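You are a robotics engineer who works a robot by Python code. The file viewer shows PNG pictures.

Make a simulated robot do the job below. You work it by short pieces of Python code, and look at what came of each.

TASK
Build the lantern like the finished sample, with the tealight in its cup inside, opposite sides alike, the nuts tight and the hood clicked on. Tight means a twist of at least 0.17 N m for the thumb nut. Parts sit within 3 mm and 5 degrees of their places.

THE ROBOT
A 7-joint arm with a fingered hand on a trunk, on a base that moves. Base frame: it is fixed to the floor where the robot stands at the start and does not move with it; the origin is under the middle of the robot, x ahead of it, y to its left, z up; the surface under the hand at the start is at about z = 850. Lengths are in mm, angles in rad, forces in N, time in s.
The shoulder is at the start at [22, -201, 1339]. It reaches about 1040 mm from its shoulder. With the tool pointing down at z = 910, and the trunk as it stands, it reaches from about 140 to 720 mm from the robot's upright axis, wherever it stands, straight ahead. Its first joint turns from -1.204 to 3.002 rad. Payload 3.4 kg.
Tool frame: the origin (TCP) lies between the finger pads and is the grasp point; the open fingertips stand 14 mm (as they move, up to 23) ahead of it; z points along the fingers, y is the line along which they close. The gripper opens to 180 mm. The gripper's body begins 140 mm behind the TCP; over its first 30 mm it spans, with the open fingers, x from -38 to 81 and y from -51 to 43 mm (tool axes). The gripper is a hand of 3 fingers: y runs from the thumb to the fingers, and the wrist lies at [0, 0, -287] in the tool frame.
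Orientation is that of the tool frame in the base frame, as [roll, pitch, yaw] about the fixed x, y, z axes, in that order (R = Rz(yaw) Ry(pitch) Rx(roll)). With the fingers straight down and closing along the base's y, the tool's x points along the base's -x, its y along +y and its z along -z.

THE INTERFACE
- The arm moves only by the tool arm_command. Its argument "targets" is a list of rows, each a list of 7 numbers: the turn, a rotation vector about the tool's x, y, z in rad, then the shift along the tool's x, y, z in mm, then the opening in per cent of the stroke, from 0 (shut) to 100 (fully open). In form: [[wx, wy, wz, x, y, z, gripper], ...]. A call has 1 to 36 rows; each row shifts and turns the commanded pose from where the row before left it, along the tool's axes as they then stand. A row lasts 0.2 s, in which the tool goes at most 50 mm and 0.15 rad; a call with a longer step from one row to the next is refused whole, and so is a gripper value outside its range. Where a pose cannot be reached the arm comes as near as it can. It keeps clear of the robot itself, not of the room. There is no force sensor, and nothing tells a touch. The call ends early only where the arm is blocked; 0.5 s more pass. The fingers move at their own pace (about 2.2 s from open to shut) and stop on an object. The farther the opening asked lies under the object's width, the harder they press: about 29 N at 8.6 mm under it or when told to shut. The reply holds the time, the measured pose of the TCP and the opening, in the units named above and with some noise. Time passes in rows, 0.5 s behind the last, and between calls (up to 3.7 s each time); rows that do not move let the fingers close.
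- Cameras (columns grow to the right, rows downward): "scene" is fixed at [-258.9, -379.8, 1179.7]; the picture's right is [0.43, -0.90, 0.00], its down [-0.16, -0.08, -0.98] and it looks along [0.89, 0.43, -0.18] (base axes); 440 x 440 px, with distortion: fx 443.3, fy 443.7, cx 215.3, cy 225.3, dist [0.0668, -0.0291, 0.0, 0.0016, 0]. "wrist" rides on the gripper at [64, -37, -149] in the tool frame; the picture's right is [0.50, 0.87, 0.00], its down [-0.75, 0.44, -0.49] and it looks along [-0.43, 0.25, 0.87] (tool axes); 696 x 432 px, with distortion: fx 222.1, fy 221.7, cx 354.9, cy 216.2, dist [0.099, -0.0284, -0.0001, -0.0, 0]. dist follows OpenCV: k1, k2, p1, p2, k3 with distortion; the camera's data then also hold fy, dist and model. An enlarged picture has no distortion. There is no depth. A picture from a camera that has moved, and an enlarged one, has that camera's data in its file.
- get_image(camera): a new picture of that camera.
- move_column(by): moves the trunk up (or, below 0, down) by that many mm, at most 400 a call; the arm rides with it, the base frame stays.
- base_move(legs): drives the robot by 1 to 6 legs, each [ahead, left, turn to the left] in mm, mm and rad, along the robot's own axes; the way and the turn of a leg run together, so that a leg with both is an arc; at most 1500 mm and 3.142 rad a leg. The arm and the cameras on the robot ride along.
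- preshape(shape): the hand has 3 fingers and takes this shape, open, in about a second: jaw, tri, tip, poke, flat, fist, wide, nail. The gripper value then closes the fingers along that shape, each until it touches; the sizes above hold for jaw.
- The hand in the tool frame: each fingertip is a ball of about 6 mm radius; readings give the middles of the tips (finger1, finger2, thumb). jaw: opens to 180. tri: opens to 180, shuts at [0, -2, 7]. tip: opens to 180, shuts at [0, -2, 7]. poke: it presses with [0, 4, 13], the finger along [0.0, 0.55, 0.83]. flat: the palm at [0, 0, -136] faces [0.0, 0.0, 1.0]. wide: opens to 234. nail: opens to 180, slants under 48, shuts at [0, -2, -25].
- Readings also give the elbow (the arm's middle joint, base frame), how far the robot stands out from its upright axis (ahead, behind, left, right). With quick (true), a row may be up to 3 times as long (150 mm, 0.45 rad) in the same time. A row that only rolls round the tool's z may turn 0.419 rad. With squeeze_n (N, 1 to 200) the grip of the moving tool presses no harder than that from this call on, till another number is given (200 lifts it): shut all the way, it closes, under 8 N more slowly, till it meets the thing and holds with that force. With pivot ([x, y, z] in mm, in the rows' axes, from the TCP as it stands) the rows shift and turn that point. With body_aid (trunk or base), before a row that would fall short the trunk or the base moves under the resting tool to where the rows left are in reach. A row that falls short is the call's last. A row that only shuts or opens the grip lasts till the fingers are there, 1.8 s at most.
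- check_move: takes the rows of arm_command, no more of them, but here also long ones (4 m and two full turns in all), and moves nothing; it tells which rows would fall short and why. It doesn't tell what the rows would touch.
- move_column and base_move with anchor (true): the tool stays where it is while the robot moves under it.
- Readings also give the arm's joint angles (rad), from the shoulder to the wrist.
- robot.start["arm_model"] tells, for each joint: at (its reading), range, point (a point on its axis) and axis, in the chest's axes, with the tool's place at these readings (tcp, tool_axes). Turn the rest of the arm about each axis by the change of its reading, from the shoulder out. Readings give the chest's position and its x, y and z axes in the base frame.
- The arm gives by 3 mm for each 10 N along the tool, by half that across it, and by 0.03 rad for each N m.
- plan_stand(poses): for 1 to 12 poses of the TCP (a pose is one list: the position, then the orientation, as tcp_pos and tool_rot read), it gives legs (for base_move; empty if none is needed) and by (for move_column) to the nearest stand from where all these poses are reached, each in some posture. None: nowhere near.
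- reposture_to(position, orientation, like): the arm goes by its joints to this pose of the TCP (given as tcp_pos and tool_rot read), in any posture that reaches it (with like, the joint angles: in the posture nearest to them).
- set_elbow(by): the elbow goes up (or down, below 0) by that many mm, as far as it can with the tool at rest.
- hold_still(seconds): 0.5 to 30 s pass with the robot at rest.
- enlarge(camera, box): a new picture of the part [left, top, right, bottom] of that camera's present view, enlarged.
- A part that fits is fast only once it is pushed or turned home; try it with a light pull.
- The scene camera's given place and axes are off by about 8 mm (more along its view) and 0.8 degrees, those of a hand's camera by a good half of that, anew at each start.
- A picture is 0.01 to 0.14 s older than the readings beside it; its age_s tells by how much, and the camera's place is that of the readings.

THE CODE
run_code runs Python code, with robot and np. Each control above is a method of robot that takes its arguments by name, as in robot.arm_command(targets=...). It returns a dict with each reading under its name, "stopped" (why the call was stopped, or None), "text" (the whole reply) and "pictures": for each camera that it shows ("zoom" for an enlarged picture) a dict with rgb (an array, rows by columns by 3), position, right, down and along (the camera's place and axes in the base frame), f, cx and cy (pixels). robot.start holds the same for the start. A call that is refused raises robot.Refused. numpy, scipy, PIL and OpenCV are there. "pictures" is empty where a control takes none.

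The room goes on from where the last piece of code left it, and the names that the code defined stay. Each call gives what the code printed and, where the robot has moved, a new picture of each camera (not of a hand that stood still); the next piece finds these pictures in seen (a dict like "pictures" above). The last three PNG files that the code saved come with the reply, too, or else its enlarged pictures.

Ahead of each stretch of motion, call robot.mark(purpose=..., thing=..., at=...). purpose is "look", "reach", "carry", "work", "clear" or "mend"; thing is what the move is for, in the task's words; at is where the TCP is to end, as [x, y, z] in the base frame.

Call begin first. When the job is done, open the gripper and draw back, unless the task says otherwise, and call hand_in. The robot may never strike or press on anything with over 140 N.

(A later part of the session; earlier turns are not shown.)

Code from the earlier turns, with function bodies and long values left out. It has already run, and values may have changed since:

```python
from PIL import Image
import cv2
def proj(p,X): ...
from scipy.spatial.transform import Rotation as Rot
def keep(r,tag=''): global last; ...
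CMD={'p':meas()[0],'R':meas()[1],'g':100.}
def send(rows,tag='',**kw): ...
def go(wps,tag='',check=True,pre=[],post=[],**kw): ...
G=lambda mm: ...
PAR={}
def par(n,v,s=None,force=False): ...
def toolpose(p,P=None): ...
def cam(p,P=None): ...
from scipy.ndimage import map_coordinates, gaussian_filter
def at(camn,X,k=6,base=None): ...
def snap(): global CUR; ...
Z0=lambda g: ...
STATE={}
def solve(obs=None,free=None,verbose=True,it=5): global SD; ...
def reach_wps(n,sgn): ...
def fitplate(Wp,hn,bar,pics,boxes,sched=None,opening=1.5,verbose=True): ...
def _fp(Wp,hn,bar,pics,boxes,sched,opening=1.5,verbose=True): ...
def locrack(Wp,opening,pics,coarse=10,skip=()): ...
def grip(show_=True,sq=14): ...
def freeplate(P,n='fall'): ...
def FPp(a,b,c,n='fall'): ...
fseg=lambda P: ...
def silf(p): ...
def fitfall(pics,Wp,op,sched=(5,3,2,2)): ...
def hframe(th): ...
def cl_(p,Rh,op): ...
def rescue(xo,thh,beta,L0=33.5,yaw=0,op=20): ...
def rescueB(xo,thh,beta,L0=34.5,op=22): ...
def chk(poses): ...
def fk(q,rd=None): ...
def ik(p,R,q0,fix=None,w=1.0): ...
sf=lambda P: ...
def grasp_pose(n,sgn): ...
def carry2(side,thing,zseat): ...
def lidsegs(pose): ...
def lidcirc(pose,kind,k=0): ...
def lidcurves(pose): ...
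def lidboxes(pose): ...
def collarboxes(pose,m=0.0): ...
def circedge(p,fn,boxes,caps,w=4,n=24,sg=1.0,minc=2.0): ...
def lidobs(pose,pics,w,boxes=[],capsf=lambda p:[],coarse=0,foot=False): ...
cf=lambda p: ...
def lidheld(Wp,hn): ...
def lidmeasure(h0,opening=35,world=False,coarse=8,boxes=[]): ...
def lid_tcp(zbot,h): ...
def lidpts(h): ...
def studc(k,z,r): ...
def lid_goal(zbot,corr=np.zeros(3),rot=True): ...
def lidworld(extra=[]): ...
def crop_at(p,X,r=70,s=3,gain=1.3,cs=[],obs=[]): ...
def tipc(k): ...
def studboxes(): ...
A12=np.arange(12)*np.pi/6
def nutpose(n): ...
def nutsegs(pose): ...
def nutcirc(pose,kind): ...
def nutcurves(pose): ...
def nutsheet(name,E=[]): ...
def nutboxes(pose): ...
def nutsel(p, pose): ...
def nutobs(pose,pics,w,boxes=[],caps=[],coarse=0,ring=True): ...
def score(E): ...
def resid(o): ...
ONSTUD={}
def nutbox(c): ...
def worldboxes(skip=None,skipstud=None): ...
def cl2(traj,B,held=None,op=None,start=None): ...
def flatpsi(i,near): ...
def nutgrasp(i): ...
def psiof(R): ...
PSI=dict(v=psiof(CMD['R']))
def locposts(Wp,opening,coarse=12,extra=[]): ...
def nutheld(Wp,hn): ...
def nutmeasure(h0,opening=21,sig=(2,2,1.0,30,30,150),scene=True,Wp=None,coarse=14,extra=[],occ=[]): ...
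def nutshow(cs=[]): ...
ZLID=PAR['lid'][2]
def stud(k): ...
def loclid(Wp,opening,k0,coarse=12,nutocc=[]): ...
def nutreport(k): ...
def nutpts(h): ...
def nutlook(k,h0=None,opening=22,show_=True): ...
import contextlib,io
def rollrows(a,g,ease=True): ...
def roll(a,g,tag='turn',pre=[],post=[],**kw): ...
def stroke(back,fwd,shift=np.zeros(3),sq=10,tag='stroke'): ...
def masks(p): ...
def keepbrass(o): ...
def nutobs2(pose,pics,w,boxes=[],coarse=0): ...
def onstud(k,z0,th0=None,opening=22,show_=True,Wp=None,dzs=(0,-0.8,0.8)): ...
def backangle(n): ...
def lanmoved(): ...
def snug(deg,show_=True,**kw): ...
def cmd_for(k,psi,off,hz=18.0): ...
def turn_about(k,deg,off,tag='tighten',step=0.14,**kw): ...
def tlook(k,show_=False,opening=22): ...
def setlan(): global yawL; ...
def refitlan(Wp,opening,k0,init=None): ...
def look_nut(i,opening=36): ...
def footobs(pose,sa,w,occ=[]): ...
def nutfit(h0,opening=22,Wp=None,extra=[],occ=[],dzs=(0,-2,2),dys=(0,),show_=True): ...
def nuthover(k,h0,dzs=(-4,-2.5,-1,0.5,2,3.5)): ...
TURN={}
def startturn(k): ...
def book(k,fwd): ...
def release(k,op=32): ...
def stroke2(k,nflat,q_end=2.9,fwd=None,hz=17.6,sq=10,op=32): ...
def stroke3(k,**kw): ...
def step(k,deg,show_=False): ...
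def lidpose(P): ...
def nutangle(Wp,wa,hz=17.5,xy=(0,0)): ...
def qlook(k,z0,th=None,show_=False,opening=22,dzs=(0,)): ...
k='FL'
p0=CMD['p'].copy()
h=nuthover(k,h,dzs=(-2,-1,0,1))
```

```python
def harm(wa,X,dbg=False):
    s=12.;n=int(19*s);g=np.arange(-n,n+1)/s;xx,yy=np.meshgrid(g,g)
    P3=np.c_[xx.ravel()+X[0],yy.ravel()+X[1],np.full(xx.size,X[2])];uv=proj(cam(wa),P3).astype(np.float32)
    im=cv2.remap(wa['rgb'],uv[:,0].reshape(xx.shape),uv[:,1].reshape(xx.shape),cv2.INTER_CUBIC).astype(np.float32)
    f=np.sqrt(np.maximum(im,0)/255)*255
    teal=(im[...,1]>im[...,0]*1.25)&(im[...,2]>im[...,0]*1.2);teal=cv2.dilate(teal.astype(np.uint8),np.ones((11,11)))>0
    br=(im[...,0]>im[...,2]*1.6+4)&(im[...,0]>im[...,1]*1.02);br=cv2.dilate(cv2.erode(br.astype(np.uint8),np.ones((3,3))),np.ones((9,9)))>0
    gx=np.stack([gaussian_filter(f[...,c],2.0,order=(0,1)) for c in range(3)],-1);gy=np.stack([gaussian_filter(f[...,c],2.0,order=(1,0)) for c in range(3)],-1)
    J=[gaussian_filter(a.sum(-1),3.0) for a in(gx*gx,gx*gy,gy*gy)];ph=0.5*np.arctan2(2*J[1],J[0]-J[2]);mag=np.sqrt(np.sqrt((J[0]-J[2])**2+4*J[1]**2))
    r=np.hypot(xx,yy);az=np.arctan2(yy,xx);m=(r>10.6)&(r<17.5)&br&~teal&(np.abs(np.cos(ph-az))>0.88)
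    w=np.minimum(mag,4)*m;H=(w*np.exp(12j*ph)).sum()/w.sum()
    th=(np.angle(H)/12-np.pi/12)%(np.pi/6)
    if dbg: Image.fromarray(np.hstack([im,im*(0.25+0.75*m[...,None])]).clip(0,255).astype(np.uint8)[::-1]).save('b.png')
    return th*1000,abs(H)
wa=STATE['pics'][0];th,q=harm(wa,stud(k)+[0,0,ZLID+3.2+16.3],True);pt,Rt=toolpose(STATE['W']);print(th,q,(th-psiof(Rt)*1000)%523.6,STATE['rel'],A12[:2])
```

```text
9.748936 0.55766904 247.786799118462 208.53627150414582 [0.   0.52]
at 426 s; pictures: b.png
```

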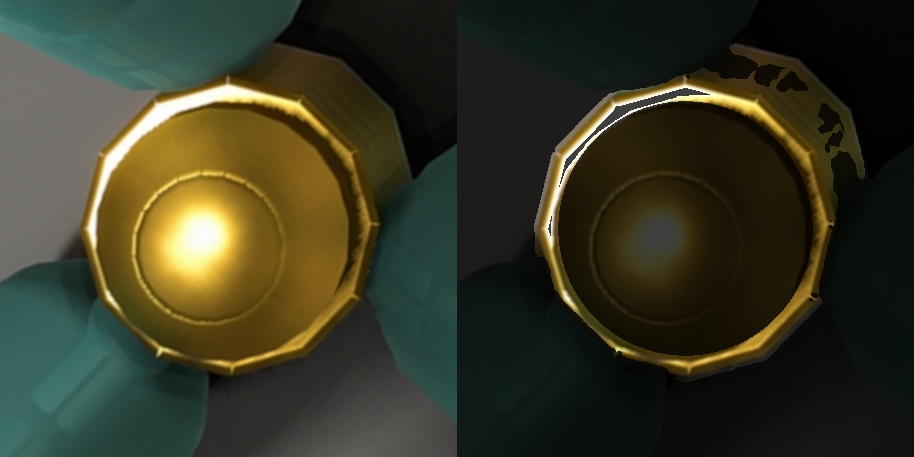

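```python
def qlook(k,z0,th=None,show_=False,opening=22,dzs=(0,)):
    with contextlib.redirect_stdout(io.StringIO()):
        Wp=snap();EL=loclid(Wp,opening,k);EL=loclid(Wp,opening,k,coarse=2)
    pt,Rt=toolpose(Wp);X=stud(k)+[0,0,ZLID+z0];wa=at('wrist',X+[0,0,12],6);sa=at('scene',X+[0,0,8],6)
    th,q=harm(wa,X+[0,0,16.3]);n='ns_'+k
    par(n,np.r_[X,0,0,th],[0.2,0.2,1.5,0.1,0.1,0.1],force=True);p2=nutpose(n);OC=collarboxes(lidpose,1)+sum([nutbox(stud(j)+[0,0,z]) for j,z in ONSTUD.items() if j!=k],[])
    for w in(4,3,2):
        ES=nutobs2(p2,[sa],w,OC)
        if ES: solve(ES,[n],False)
    STATE.update(W=Wp,pose=p2,EW=ES,pics=[wa,sa],rel=(th-psiof(Rt)*1000)%523.6,gap=PAR[n][2]-ZLID if ES and len(ES[0][2])>7 else z0,off=(pt-stud(k))[:2],hz=pt[2]-ZLID-z0,twist=Rot.from_matrix(Rt@CMD['R'].T).as_rotvec()[2]*1000,q=q)
    if q<0.35: print('weak angle',q)
    if show_: nutshow()
def gapof(k): return max(-0.2,4.0-TURN[k]['a']/360)
def release(k,op=32):
    t0=STATE['twist'];p0=toolpose(STATE['W'])[0];r0=last['tool_rot'][2]
    send([Z0(G(op))],'open');qlook(k,gapof(k),opening=op)
    d=t0-STATE['twist'];print('>>> spring-back %.1f mrad (reading %.0f) = %.2f N m'%(d,(r0-last['tool_rot'][2])*1000,d/30),'lateral',p0-toolpose(STATE['W'])[0],last['fingertips']);book(k,0)
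qlook(k,3.2);TURN[k].update(a=290.,w=PAR['ns_'+k][5]-PAR['lan'][2]);book(k,0)
release(k);stroke3(k,q_end=2.88);nutshow()
```

```text
>>> total 290 deg, slip 0 mrad, gap 3.20, rel 248, twist 6.4, hz 17.0 nut in tool [-0.88 -0.  ] err [0.23 0.71 2.12] []
t 427.4 tcp [ 557.5  220.8 1001. ] err [-0.93  0.68  2.53] rot err mrad [4.13 2.24 6.75] open 32.7 stopped None q [1.218, 0.571, -1.286, 2.007, 1.33, -1.77, 2.852]
>>> spring-back -1.1 mrad (reading -1) = -0.04 N m lateral [ 0.35 -0.76  0.13] [[19.5, 10.7, 6.1], [-18.8, 10.7, 7.2], [-0.6, -21.8, 7.2]]
>>> total 290 deg, slip 0 mrad, gap 3.19, rel 247, twist 7.5, hz 16.8 nut in tool [-0.76  0.82] err [-0.12  1.47  1.99] [(7, 0.26)]
t 436.0 tcp [ 557.1  220.1 1000.3] err [-0.98  0.69  1.37] rot err mrad [-0.19  3.05  8.75] open 22.0 stopped None q [1.222, 0.578, -1.295, 2.009, 1.332, -1.763, 2.876]
back 331 fwd 332 [[14.7, 6.3, 7.0], [-13.6, 8.2, 6.7], [0.0, -17.1, 7.3]]
>>> total 617 deg, slip 88 mrad, gap 2.27, rel 324, twist 8.3, hz 17.1 nut in tool [-0.53 -0.86] err [0.45 0.47 0.88] []
at 436 s; pictures: scene, wrist, a.png
```

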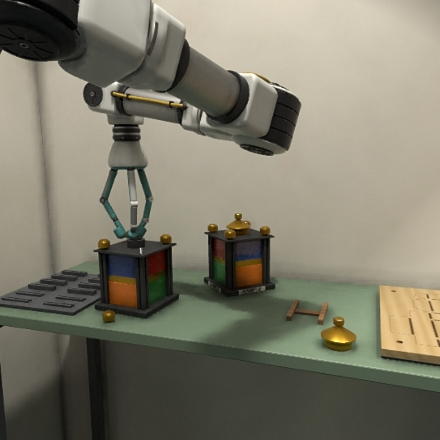

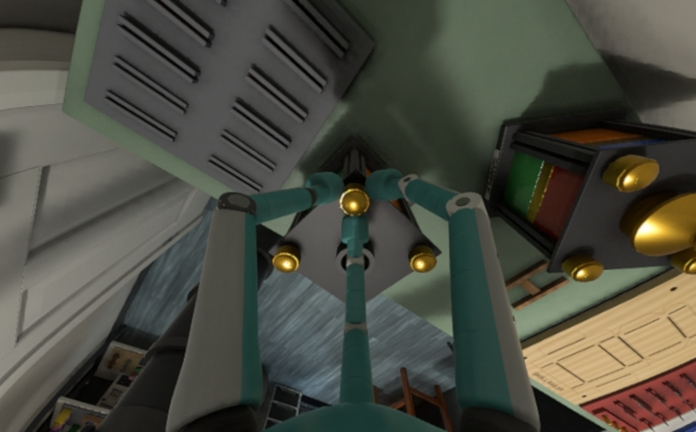

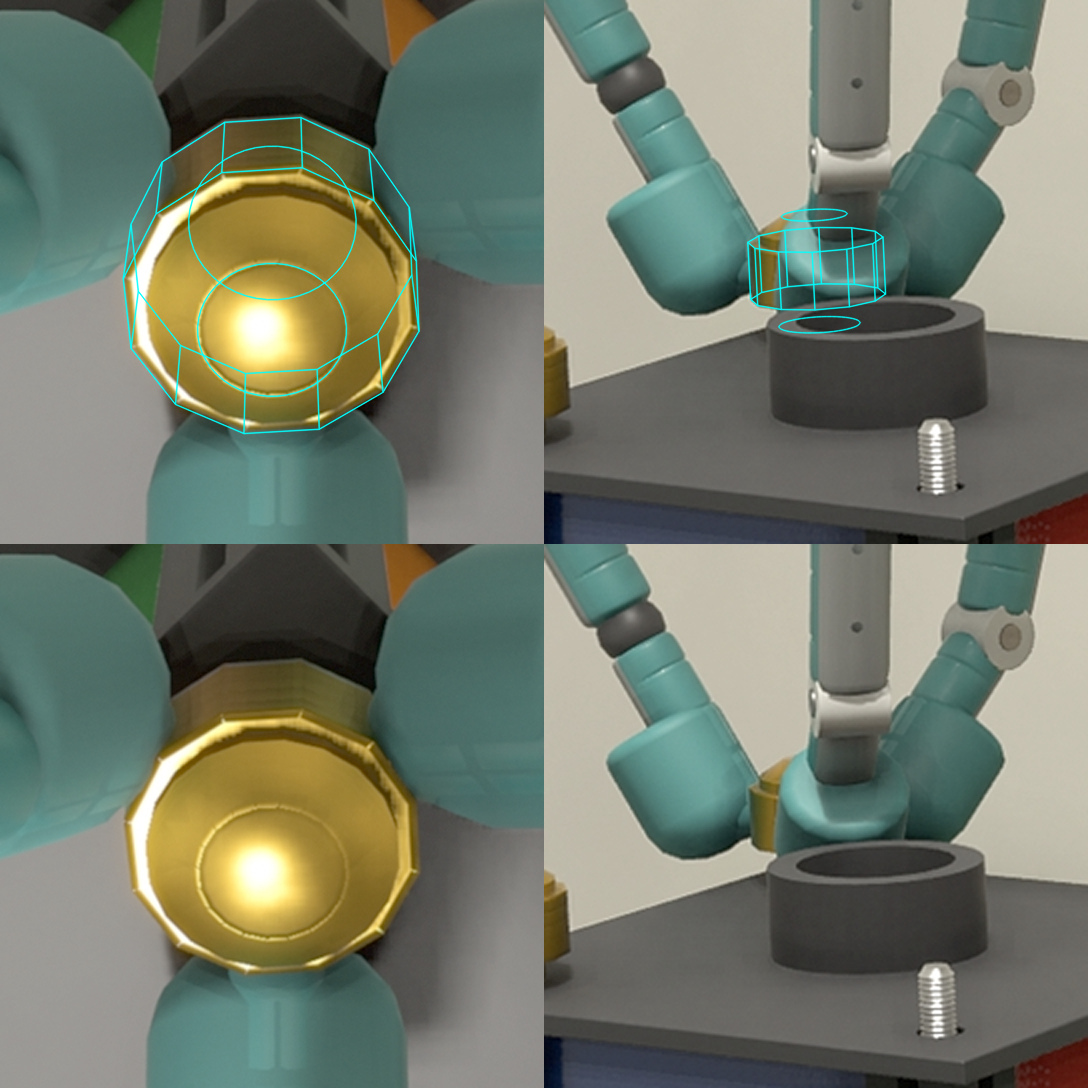

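```python
release(k);stroke3(k,q_end=2.88)
assert TURN[k]['log'][-1][1]<130 and not last['stopped']
release(k);stroke3(k,q_end=2.88);nutshow();lanmoved()
```

```text
t 437.2 tcp [ 557.1  219.9 1000.2] err [-0.98  0.49  1.27] rot err mrad [0.32 1.12 8.75] open 32.1 stopped None q [1.222, 0.578, -1.295, 2.009, 1.332, -1.763, 2.876]
>>> spring-back -0.6 mrad (reading 0) = -0.02 N m lateral [0.04 0.19 0.07] [[20.2, 10.3, 7.0], [-19.0, 10.9, 7.3], [0.0, -22.1, 7.0]]
>>> total 617 deg, slip 1 mrad, gap 2.29, rel 325, twist 8.9, hz 17.0 nut in tool [-0.45 -1.04] err [0.42 0.28 0.81] [(7, 0.27)]
t 444.8 tcp [ 556.9  220.6 1000. ] err [-0.7   0.56  0.79] rot err mrad [4.2  2.11 5.75] open 23.3 stopped None q [1.225, 0.578, -1.297, 2.012, 1.333, -1.761, 2.887]
back 305 fwd 305 [[13.3, 8.3, 7.1], [-14.1, 8.2, 7.1], [0.2, -16.8, 6.3]]
>>> total 919 deg, slip 57 mrad, gap 1.44, rel 297, twist 6.1, hz 17.8 nut in tool [-0.51 -0.29] err [0.77 0.39 0.45] []
t 446.4 tcp [ 557.7  222.1 1000.9] err [0.1  2.06 1.69] rot err mrad [4.2  2.11 7.75] open 31.3 stopped None q [1.225, 0.576, -1.295, 2.011, 1.335, -1.761, 2.885]
>>> spring-back -2.0 mrad (reading -2) = -0.07 N m lateral [ 0.65 -0.71 -0.86] [[18.8, 12.2, 6.3], [-19.3, 10.9, 7.3], [0.3, -22.4, 7.3]]
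>>> total 919 deg, slip 2 mrad, gap 1.45, rel 297, twist 8.2, hz 18.6 nut in tool [-0.06  0.56] err [0.13 1.1  1.31] [(7, 0.22)]
t 454.8 tcp [557.6 220.4 999. ] err [-0.05  0.75  1.14] rot err mrad [1.76 3.55 0.74] open 21.0 stopped None q [1.216, 0.576, -1.297, 2.011, 1.326, -1.759, 2.883]
back 333 fwd 333 [[13.7, 8.3, 7.1], [-13.6, 8.3, 7.4], [-0.4, -16.2, 7.9]]
>>> total 1248 deg, slip 64 mrad, gap 0.52, rel 306, twist 3.0, hz 17.9 nut in tool [-0.16  0.19] err [0.26 1.16 0.96] []
lantern moved [-0.3  -0.23 -0.04] [(171, 0.2), (238, 0.2), (172, 0.19)]
at 455 s; pictures: scene, wrist, a.png
```

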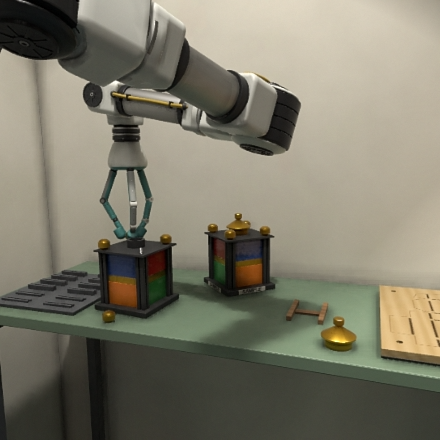

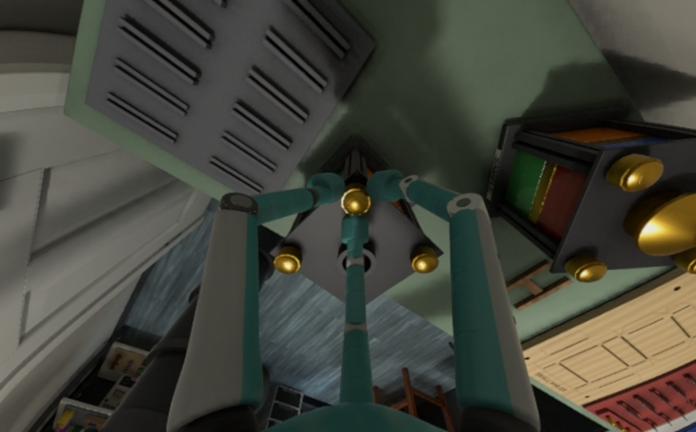

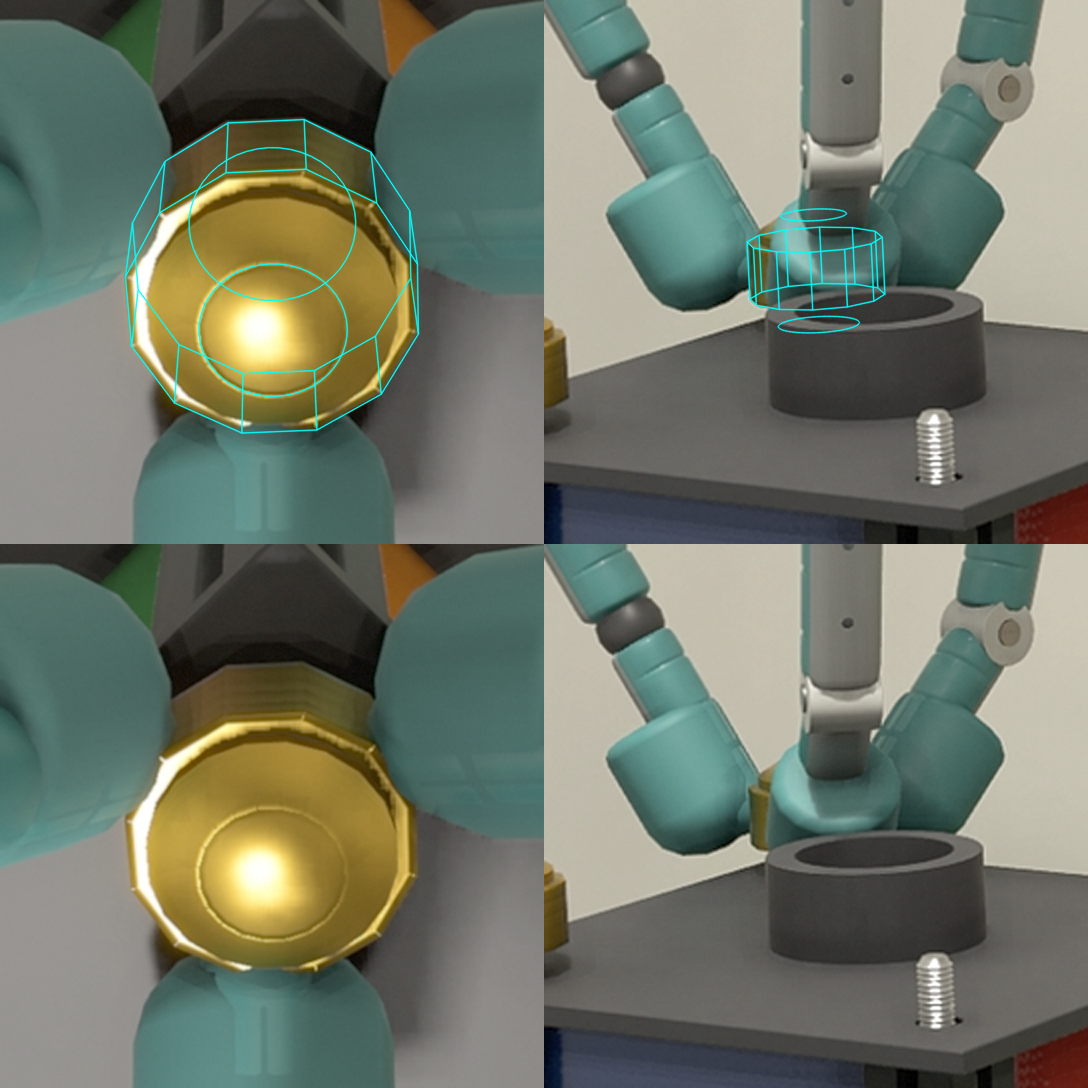

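```python
print(k,TURN[k]['a'],last['time_s'],last['opening'],last['joint angles'][6],CMD['g'])
assert k=='FL' and abs(TURN[k]['a']-1248)<3 and CMD['g']==0
robot.mark(purpose='work',thing='thumb nut',at=list(map(float,CMD['p'])))
release(k);stroke3(k,fwd=205,sq=14);nutshow();lanmoved()
```

```text
FL 1248.3838861059928 454.8 21.0 2.883 0
t 456.4 tcp [ 557.7  218.9 1000.3] err [ 0.05 -0.75  2.44] rot err mrad [2.26 1.62 0.75] open 31.2 stopped None q [1.218, 0.576, -1.295, 2.009, 1.328, -1.761, 2.883]
>>> spring-back 0.4 mrad (reading 0) = 0.01 N m lateral [-0.06  0.38 -1.35] [[18.4, 10.9, 6.5], [-18.2, 11.1, 6.3], [0.3, -21.3, 7.6]]
>>> total 1248 deg, slip -1 mrad, gap 0.53, rel 306, twist 2.6, hz 19.2 nut in tool [-0.12 -0.19] err [0.32 0.78 2.31] [(6, 0.2)]
t 463.2 tcp [558.3 220.3 996.5] err [0.76 0.54 0.55] rot err mrad [2.26 2.06 1.24] open 21.2 stopped None q [1.326, 0.597, -1.428, 2.011, 1.382, -1.66, 0.653]
back 334 fwd 205 [[13.3, 7.7, 7.5], [-14.3, 8.2, 7.8], [0.1, -16.1, 6.7]]
>>> total 1449 deg, slip 82 mrad, gap -0.04, rel 316, twist 5.1, hz 16.6 nut in tool [-0.84  0.37] err [-0.63  1.03  1.02] []
lantern moved [-0.31 -0.23 -0.12] [(170, 0.19), (238, 0.2), (173, 0.19)]
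at 464 s; pictures: scene, wrist, a.png
```

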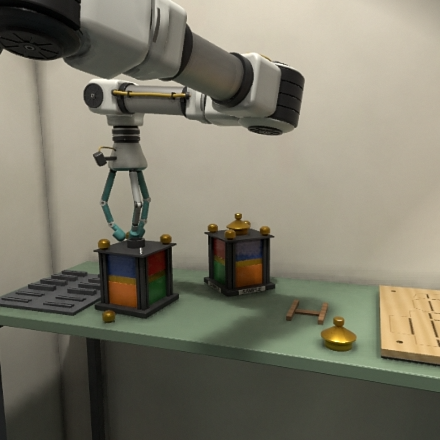

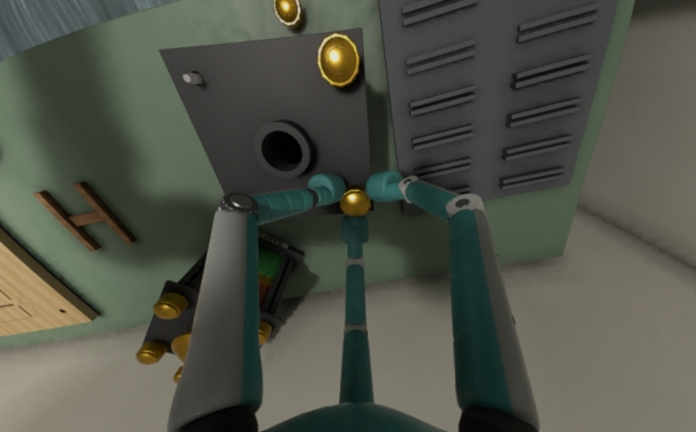

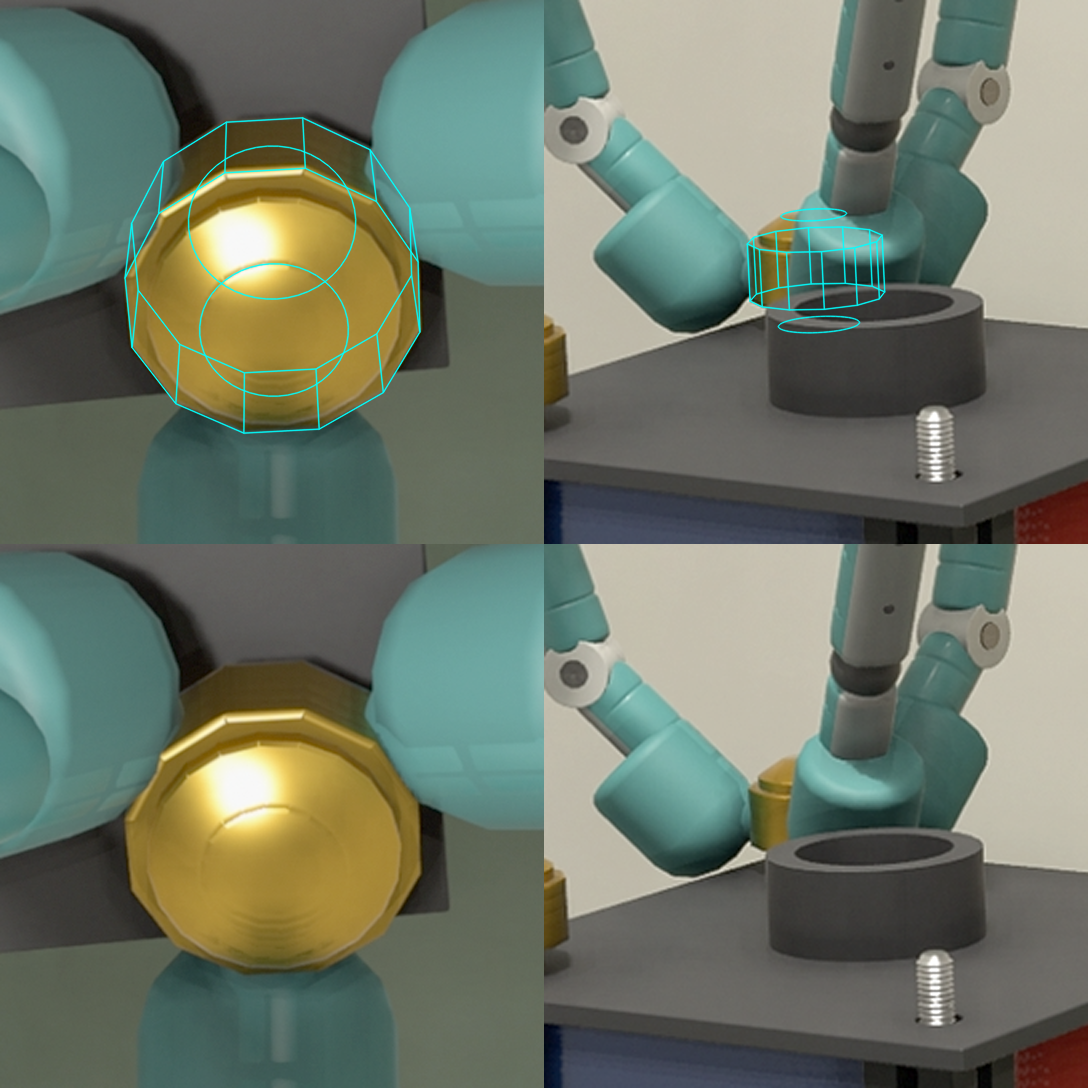

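```python
TURN[k]['lag']=82
step(k,23)
if STATE['rel']<385 and STATE['rel']>250: step(k,20)
nutshow();print(TURN[k]['lag'])
```

```text
t 465.2 tcp [558.2 220.4 996.2] err [0.66 0.64 0.25] rot err mrad [3.5  3.91 4.67] open 21.9 stopped None q [1.3, 0.595, -1.398, 2.011, 1.372, -1.679, 1.045]
[[13.3, 7.7, 7.5], [-14.3, 8.2, 7.8], [0.1, -16.1, 6.7]] [1.92, -4.014]
>>> total 1470 deg, slip 26 mrad, gap -0.10, rel 338, twist 8.9, hz 16.8 nut in tool [-1.05  1.49] err [-1.55  0.98  1.18] []
t 468.1 tcp [558.4 220.3 996.5] err [0.86 0.54 0.55] rot err mrad [0.51 2.73 3.73] open 20.6 stopped None q [1.299, 0.593, -1.389, 2.011, 1.372, -1.689, 1.395]
[[13.3, 7.7, 7.5], [-14.3, 8.2, 7.8], [0.1, -16.1, 6.7]] [1.571, -4.363]
>>> total 1489 deg, slip 20 mrad, gap -0.10, rel 362, twist 5.3, hz 16.7 nut in tool [-0.34  0.09] err [0.12 1.14 1.11] []
128.0562702826105
at 468 s; pictures: scene, wrist, a.png
```

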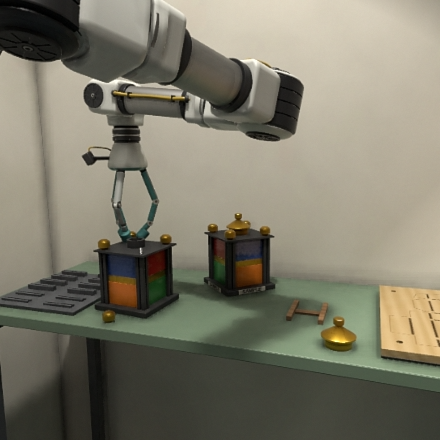

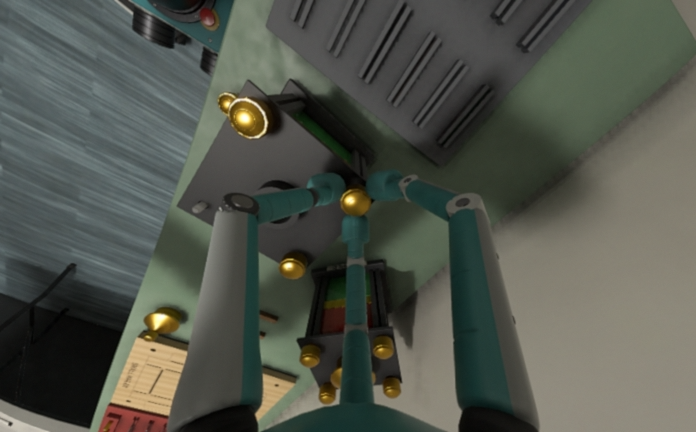

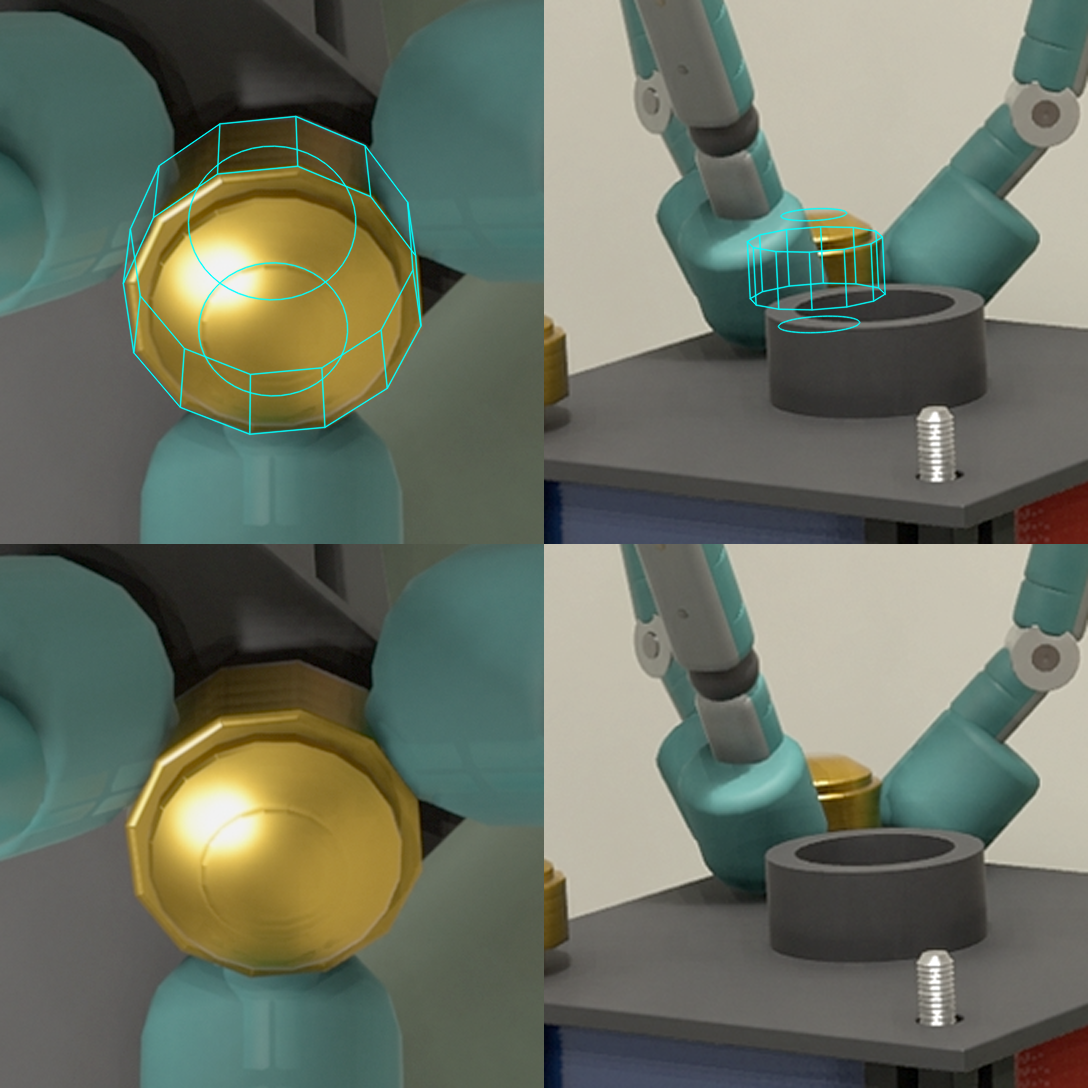

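```python
for it in range(4):
    step(k,15)
    if not(250<STATE['rel']<405) or TURN[k]['log'][-1][1]>60: break
nutshow();print(TURN[k]['lag']);lanmoved()
```

```text
t 468.9 tcp [558.2 220.4 996.3] err [0.66 0.64 0.35] rot err mrad [-0.95  0.67  5.53] open 20.7 stopped None q [1.281, 0.59, -1.372, 2.014, 1.356, -1.703, 1.658]
[[15.6, 7.7, 6.5], [-13.7, 8.8, 6.5], [0.1, -16.1, 6.7]] [1.396, -4.538]
>>> total 1502 deg, slip 35 mrad, gap -0.10, rel 397, twist 5.6, hz 16.7 nut in tool [-0.48  0.31] err [-0.    1.33  1.12] [(4, 0.22)]
t 470.5 tcp [558.1 220.1 996.5] err [0.56 0.34 0.55] rot err mrad [0.86 2.44 4.33] open 20.3 stopped None q [1.262, 0.588, -1.351, 2.014, 1.349, -1.719, 1.916]
[[15.6, 7.7, 6.5], [-13.3, 8.7, 5.6], [0.1, -14.5, 7.9]] [1.047, -4.887]
>>> total 1514 deg, slip 63 mrad, gap -0.10, rel 460, twist 5.4, hz 16.8 nut in tool [-0.01  0.2 ] err [0.08 0.9  1.21] [(5, 0.23)]
225.54884718299127
lantern moved [-0.32 -0.24 -0.03] [(170, 0.2), (238, 0.22), (172, 0.19)]
at 471 s; pictures: scene, wrist, a.png
```

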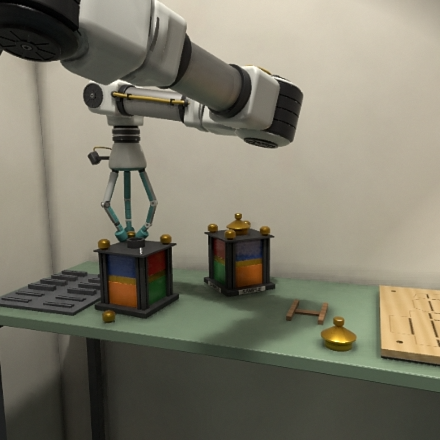

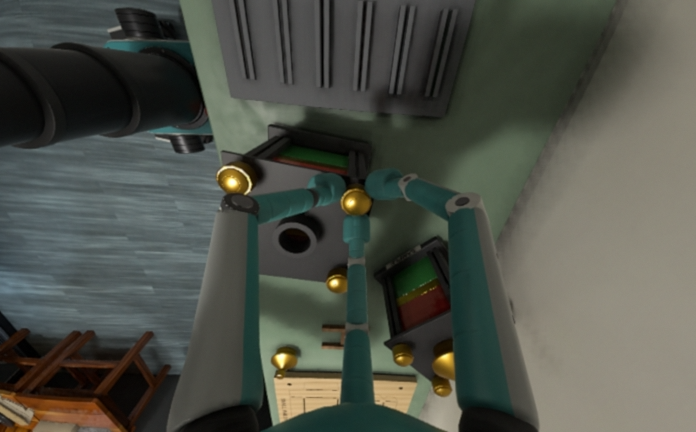

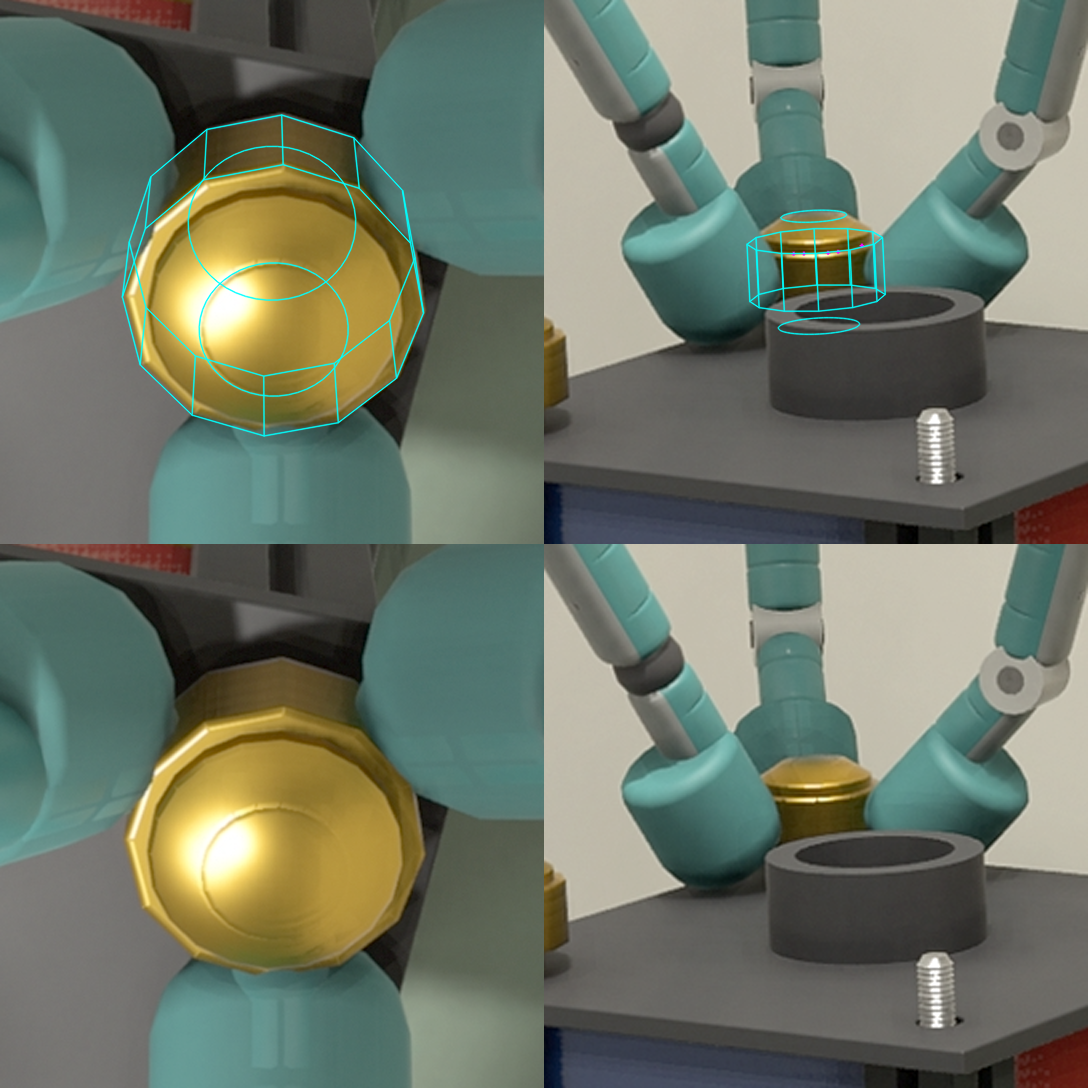

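```python
def fresh(k,up=0.0,down=1.5):
    b=((STATE['rel']-75)%523.6)/1000;n=max(2,int(np.ceil(b/0.148)))
    pt,_=toolpose(STATE['W']);sh=(stud(k)+[-0.3,-0.23,0]-pt)*0.6;sh[2]=up;s=CMD['R'].T@sh
    rows=[Z0(G(37)),[0,0,-b/n,*map(float,s),G(36)]]+[[0,0,-b/n,0,0,0,G(33)] for _ in range(n-1)]+[Z0(G(28.9)),Z0(0),[0,0,0,0,0,down,0]]
    r=send(rows,'regrip',squeeze_n=16);PSI['v']+=b;print(r['fingertips'])
    qlook(k,-0.1);book(k,0);TURN[k]['lag']=0
fresh(k,up=0.8,down=2.0)
assert 30<STATE['rel']<200
step(k,min(22,np.degrees((470-STATE['rel'])/1000)));nutshow();print(TURN[k]['lag']);lanmoved()
```

```text
t 473.9 tcp [556.8 220.7 997.9] err [-0.67  1.13  3.15] rot err mrad [4.88 2.8  0.8 ] open 24.2 stopped None q [1.299, 0.595, -1.381, 2.016, 1.375, -1.693, 1.541]
[[13.8, 8.8, 6.9], [-13.9, 8.3, 5.8], [0.2, -14.7, 5.5]]
>>> total 1513 deg, slip 4 mrad, gap -0.10, rel 84, twist 0.6, hz 18.3 nut in tool [-0.38  0.49] err [-0.17  1.37  3.88] [(3, 0.29)]
t 474.7 tcp [556.1 220.1 998.1] err [-1.37  0.53  3.35] rot err mrad [2.42 0.84 3.76] open 24.9 stopped None q [1.274, 0.588, -1.354, 2.014, 1.36, -1.717, 1.918]
[[16.7, 3.9, 6.3], [-10.8, 10.1, 5.4], [0.2, -14.7, 5.5]] [1.047, -4.887]
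>>> total 1514 deg, slip 371 mrad, gap -0.10, rel 453, twist 2.3, hz 17.7 nut in tool [0.83 0.4 ] err [-0.32  0.36  3.29] [(5, 0.24)]
370.5415965182245
lantern moved [-0.31 -0.23 -0.09] [(170, 0.21), (237, 0.21), (173, 0.2)]
at 475 s; pictures: scene, wrist, a.png
```

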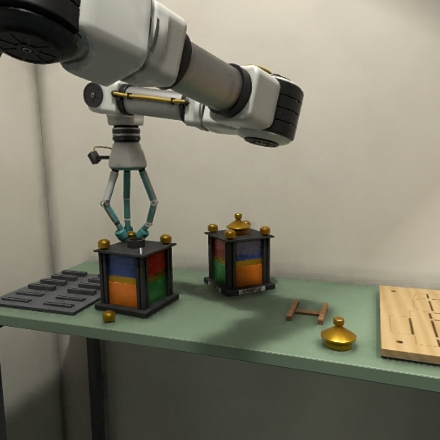

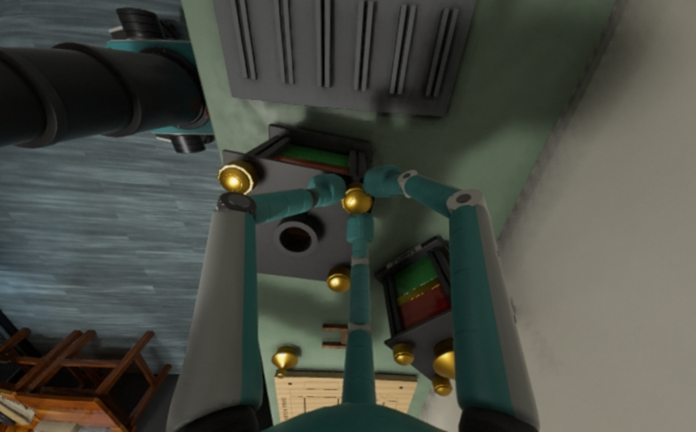

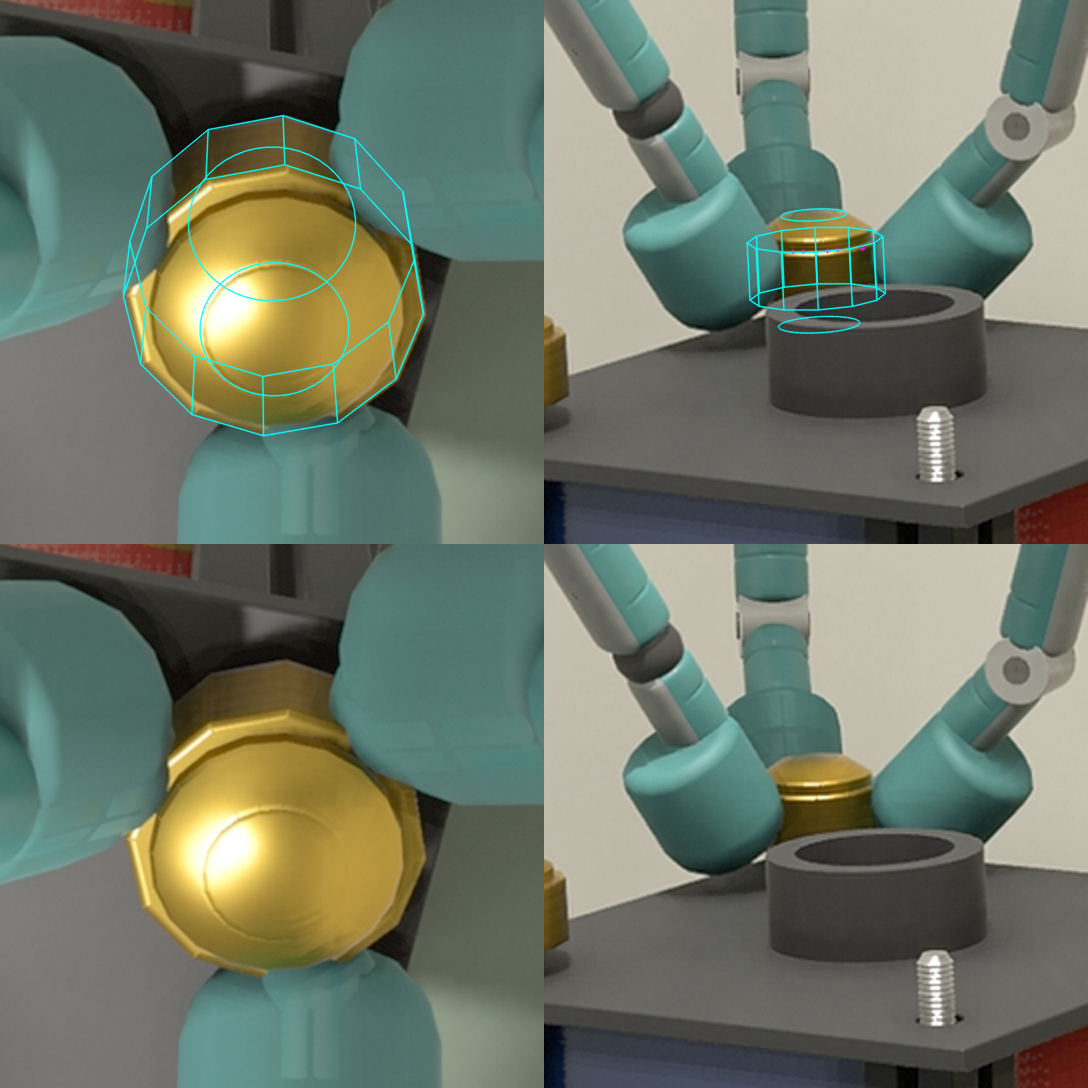

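```python
Wl=STATE['W'];ptl,Rtl=toolpose(Wl);ql=np.array(last['joint angles'])
release(k,42)
pt,Rt=toolpose(STATE['W']);print('rot change (tool axes)',Rot.from_matrix(Rtl.T@Rt).as_rotvec()*1000,'shift (tool axes)',Rtl.T@(pt-ptl),'dq',(np.array(last['joint angles'])-ql)*1000)
```

```text
t 475.9 tcp [556.8 219.9 996.7] err [-0.67  0.33  1.95] rot err mrad [ 0.87  2.44 -3.24] open 41.1 stopped None q [1.272, 0.586, -1.356, 2.012, 1.358, -1.717, 1.923]
>>> spring-back 3.8 mrad (reading 7) = 0.13 N m lateral [-0.32 -1.1   1.01] [[23.3, 13.1, 6.5], [-22.5, 14.5, 6.8], [-0.3, -25.4, 7.1]]
>>> total 1515 deg, slip -9 mrad, gap -0.08, rel 448, twist -1.5, hz 16.8 nut in tool [-0.31  0.47] err [-0.    1.46  2.27] [(12, 0.51)]
rot change (tool axes) [0.22 0.   3.79] shift (tool axes) [ 1.14 -0.06  1.02] dq [-2. -2. -2. -2. -2.  0.  5.]
at 476 s; pictures: scene, wrist, 2546_zoom.png, 2547_zoom.png, 2548_zoom.png
```

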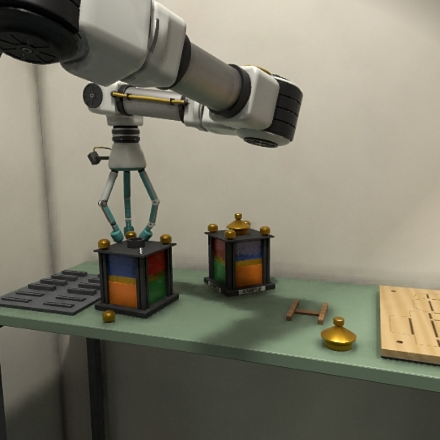

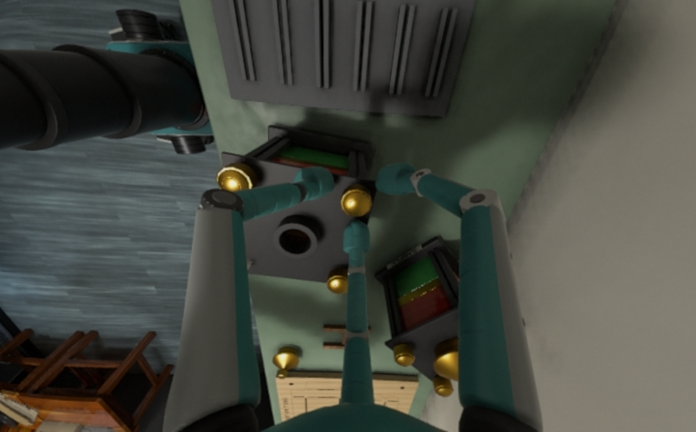

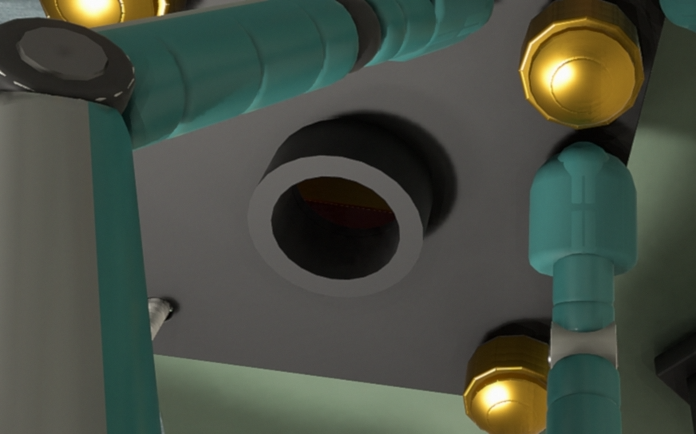

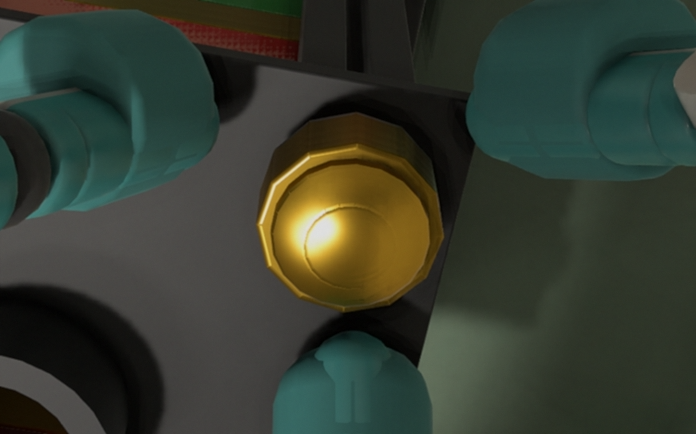

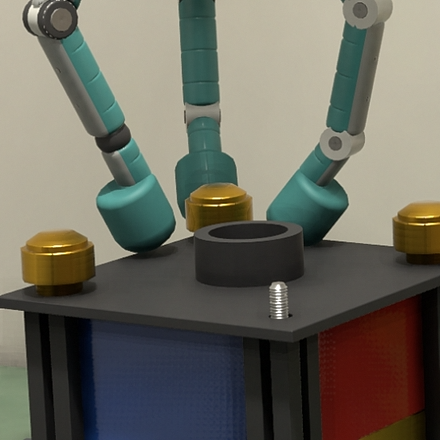

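```python
def fresh(k,up=0.0,down=1.5,sq=16,rel0=75,opened=False):
    b=((STATE['rel']-rel0)%523.6)/1000;n=max(2,int(np.ceil(b/0.148)))
    pt,_=toolpose(STATE['W']);sh=(stud(k)+[-0.3,-0.23,0]-pt)*0.6;sh[2]=up;s=CMD['R'].T@sh
    rows=([] if opened else [Z0(G(37))])+[[0,0,-b/n,*map(float,s),G(36)]]+[[0,0,-b/n,0,0,0,G(33)] for _ in range(n-1)]+[Z0(G(28.9)),Z0(0),[0,0,0,0,0,down,0]]
    r=send(rows,'regrip',squeeze_n=sq);PSI['v']+=b;print(r['fingertips'])
    qlook(k,-0.1);book(k,0);TURN[k]['lag']=0
fresh(k,up=1.8,down=1.2,sq=20,rel0=100,opened=True)
assert 50<STATE['rel']<200
step(k,min(21,np.degrees((445-STATE['rel'])/1000)));nutshow();print(TURN[k]['lag']);lanmoved()
```

```text
t 478.9 tcp [557.4 221.5 997.7] err [-0.09  2.33  2.35] rot err mrad [-0.04  4.59  2.97] open 25.0 stopped None q [1.286, 0.592, -1.368, 2.012, 1.368, -1.707, 1.571]
[[14.3, 8.8, 5.3], [-12.7, 7.8, 6.2], [0.0, -14.7, 6.4]]
>>> total 1514 deg, slip 2 mrad, gap -0.10, rel 98, twist 2.1, hz 17.3 nut in tool [0.25 0.08] err [0.23 1.17 2.27] [(3, 0.28)]
t 480.0 tcp [557.7 217.4 997.4] err [ 0.21 -1.77  2.05] rot err mrad [1.85 5.28 5.52] open 24.7 stopped None q [1.265, 0.593, -1.354, 2.011, 1.356, -1.712, 1.906]
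[[17.8, 4.4, 6.1], [-9.1, 9.9, 6.0], [0.4, -16.5, 6.3]] [1.047, -4.887]
>>> total 1515 deg, slip 332 mrad, gap -0.10, rel 427, twist 6.3, hz 17.2 nut in tool [ 2.26 -0.5 ] err [ 0.04 -0.88  2.17] [(5, 0.18)]
332.4756746494519
lantern moved [-0.31 -0.23 -0.06] [(171, 0.21), (238, 0.22), (173, 0.2)]
at 480 s; pictures: scene, wrist, a.png
```

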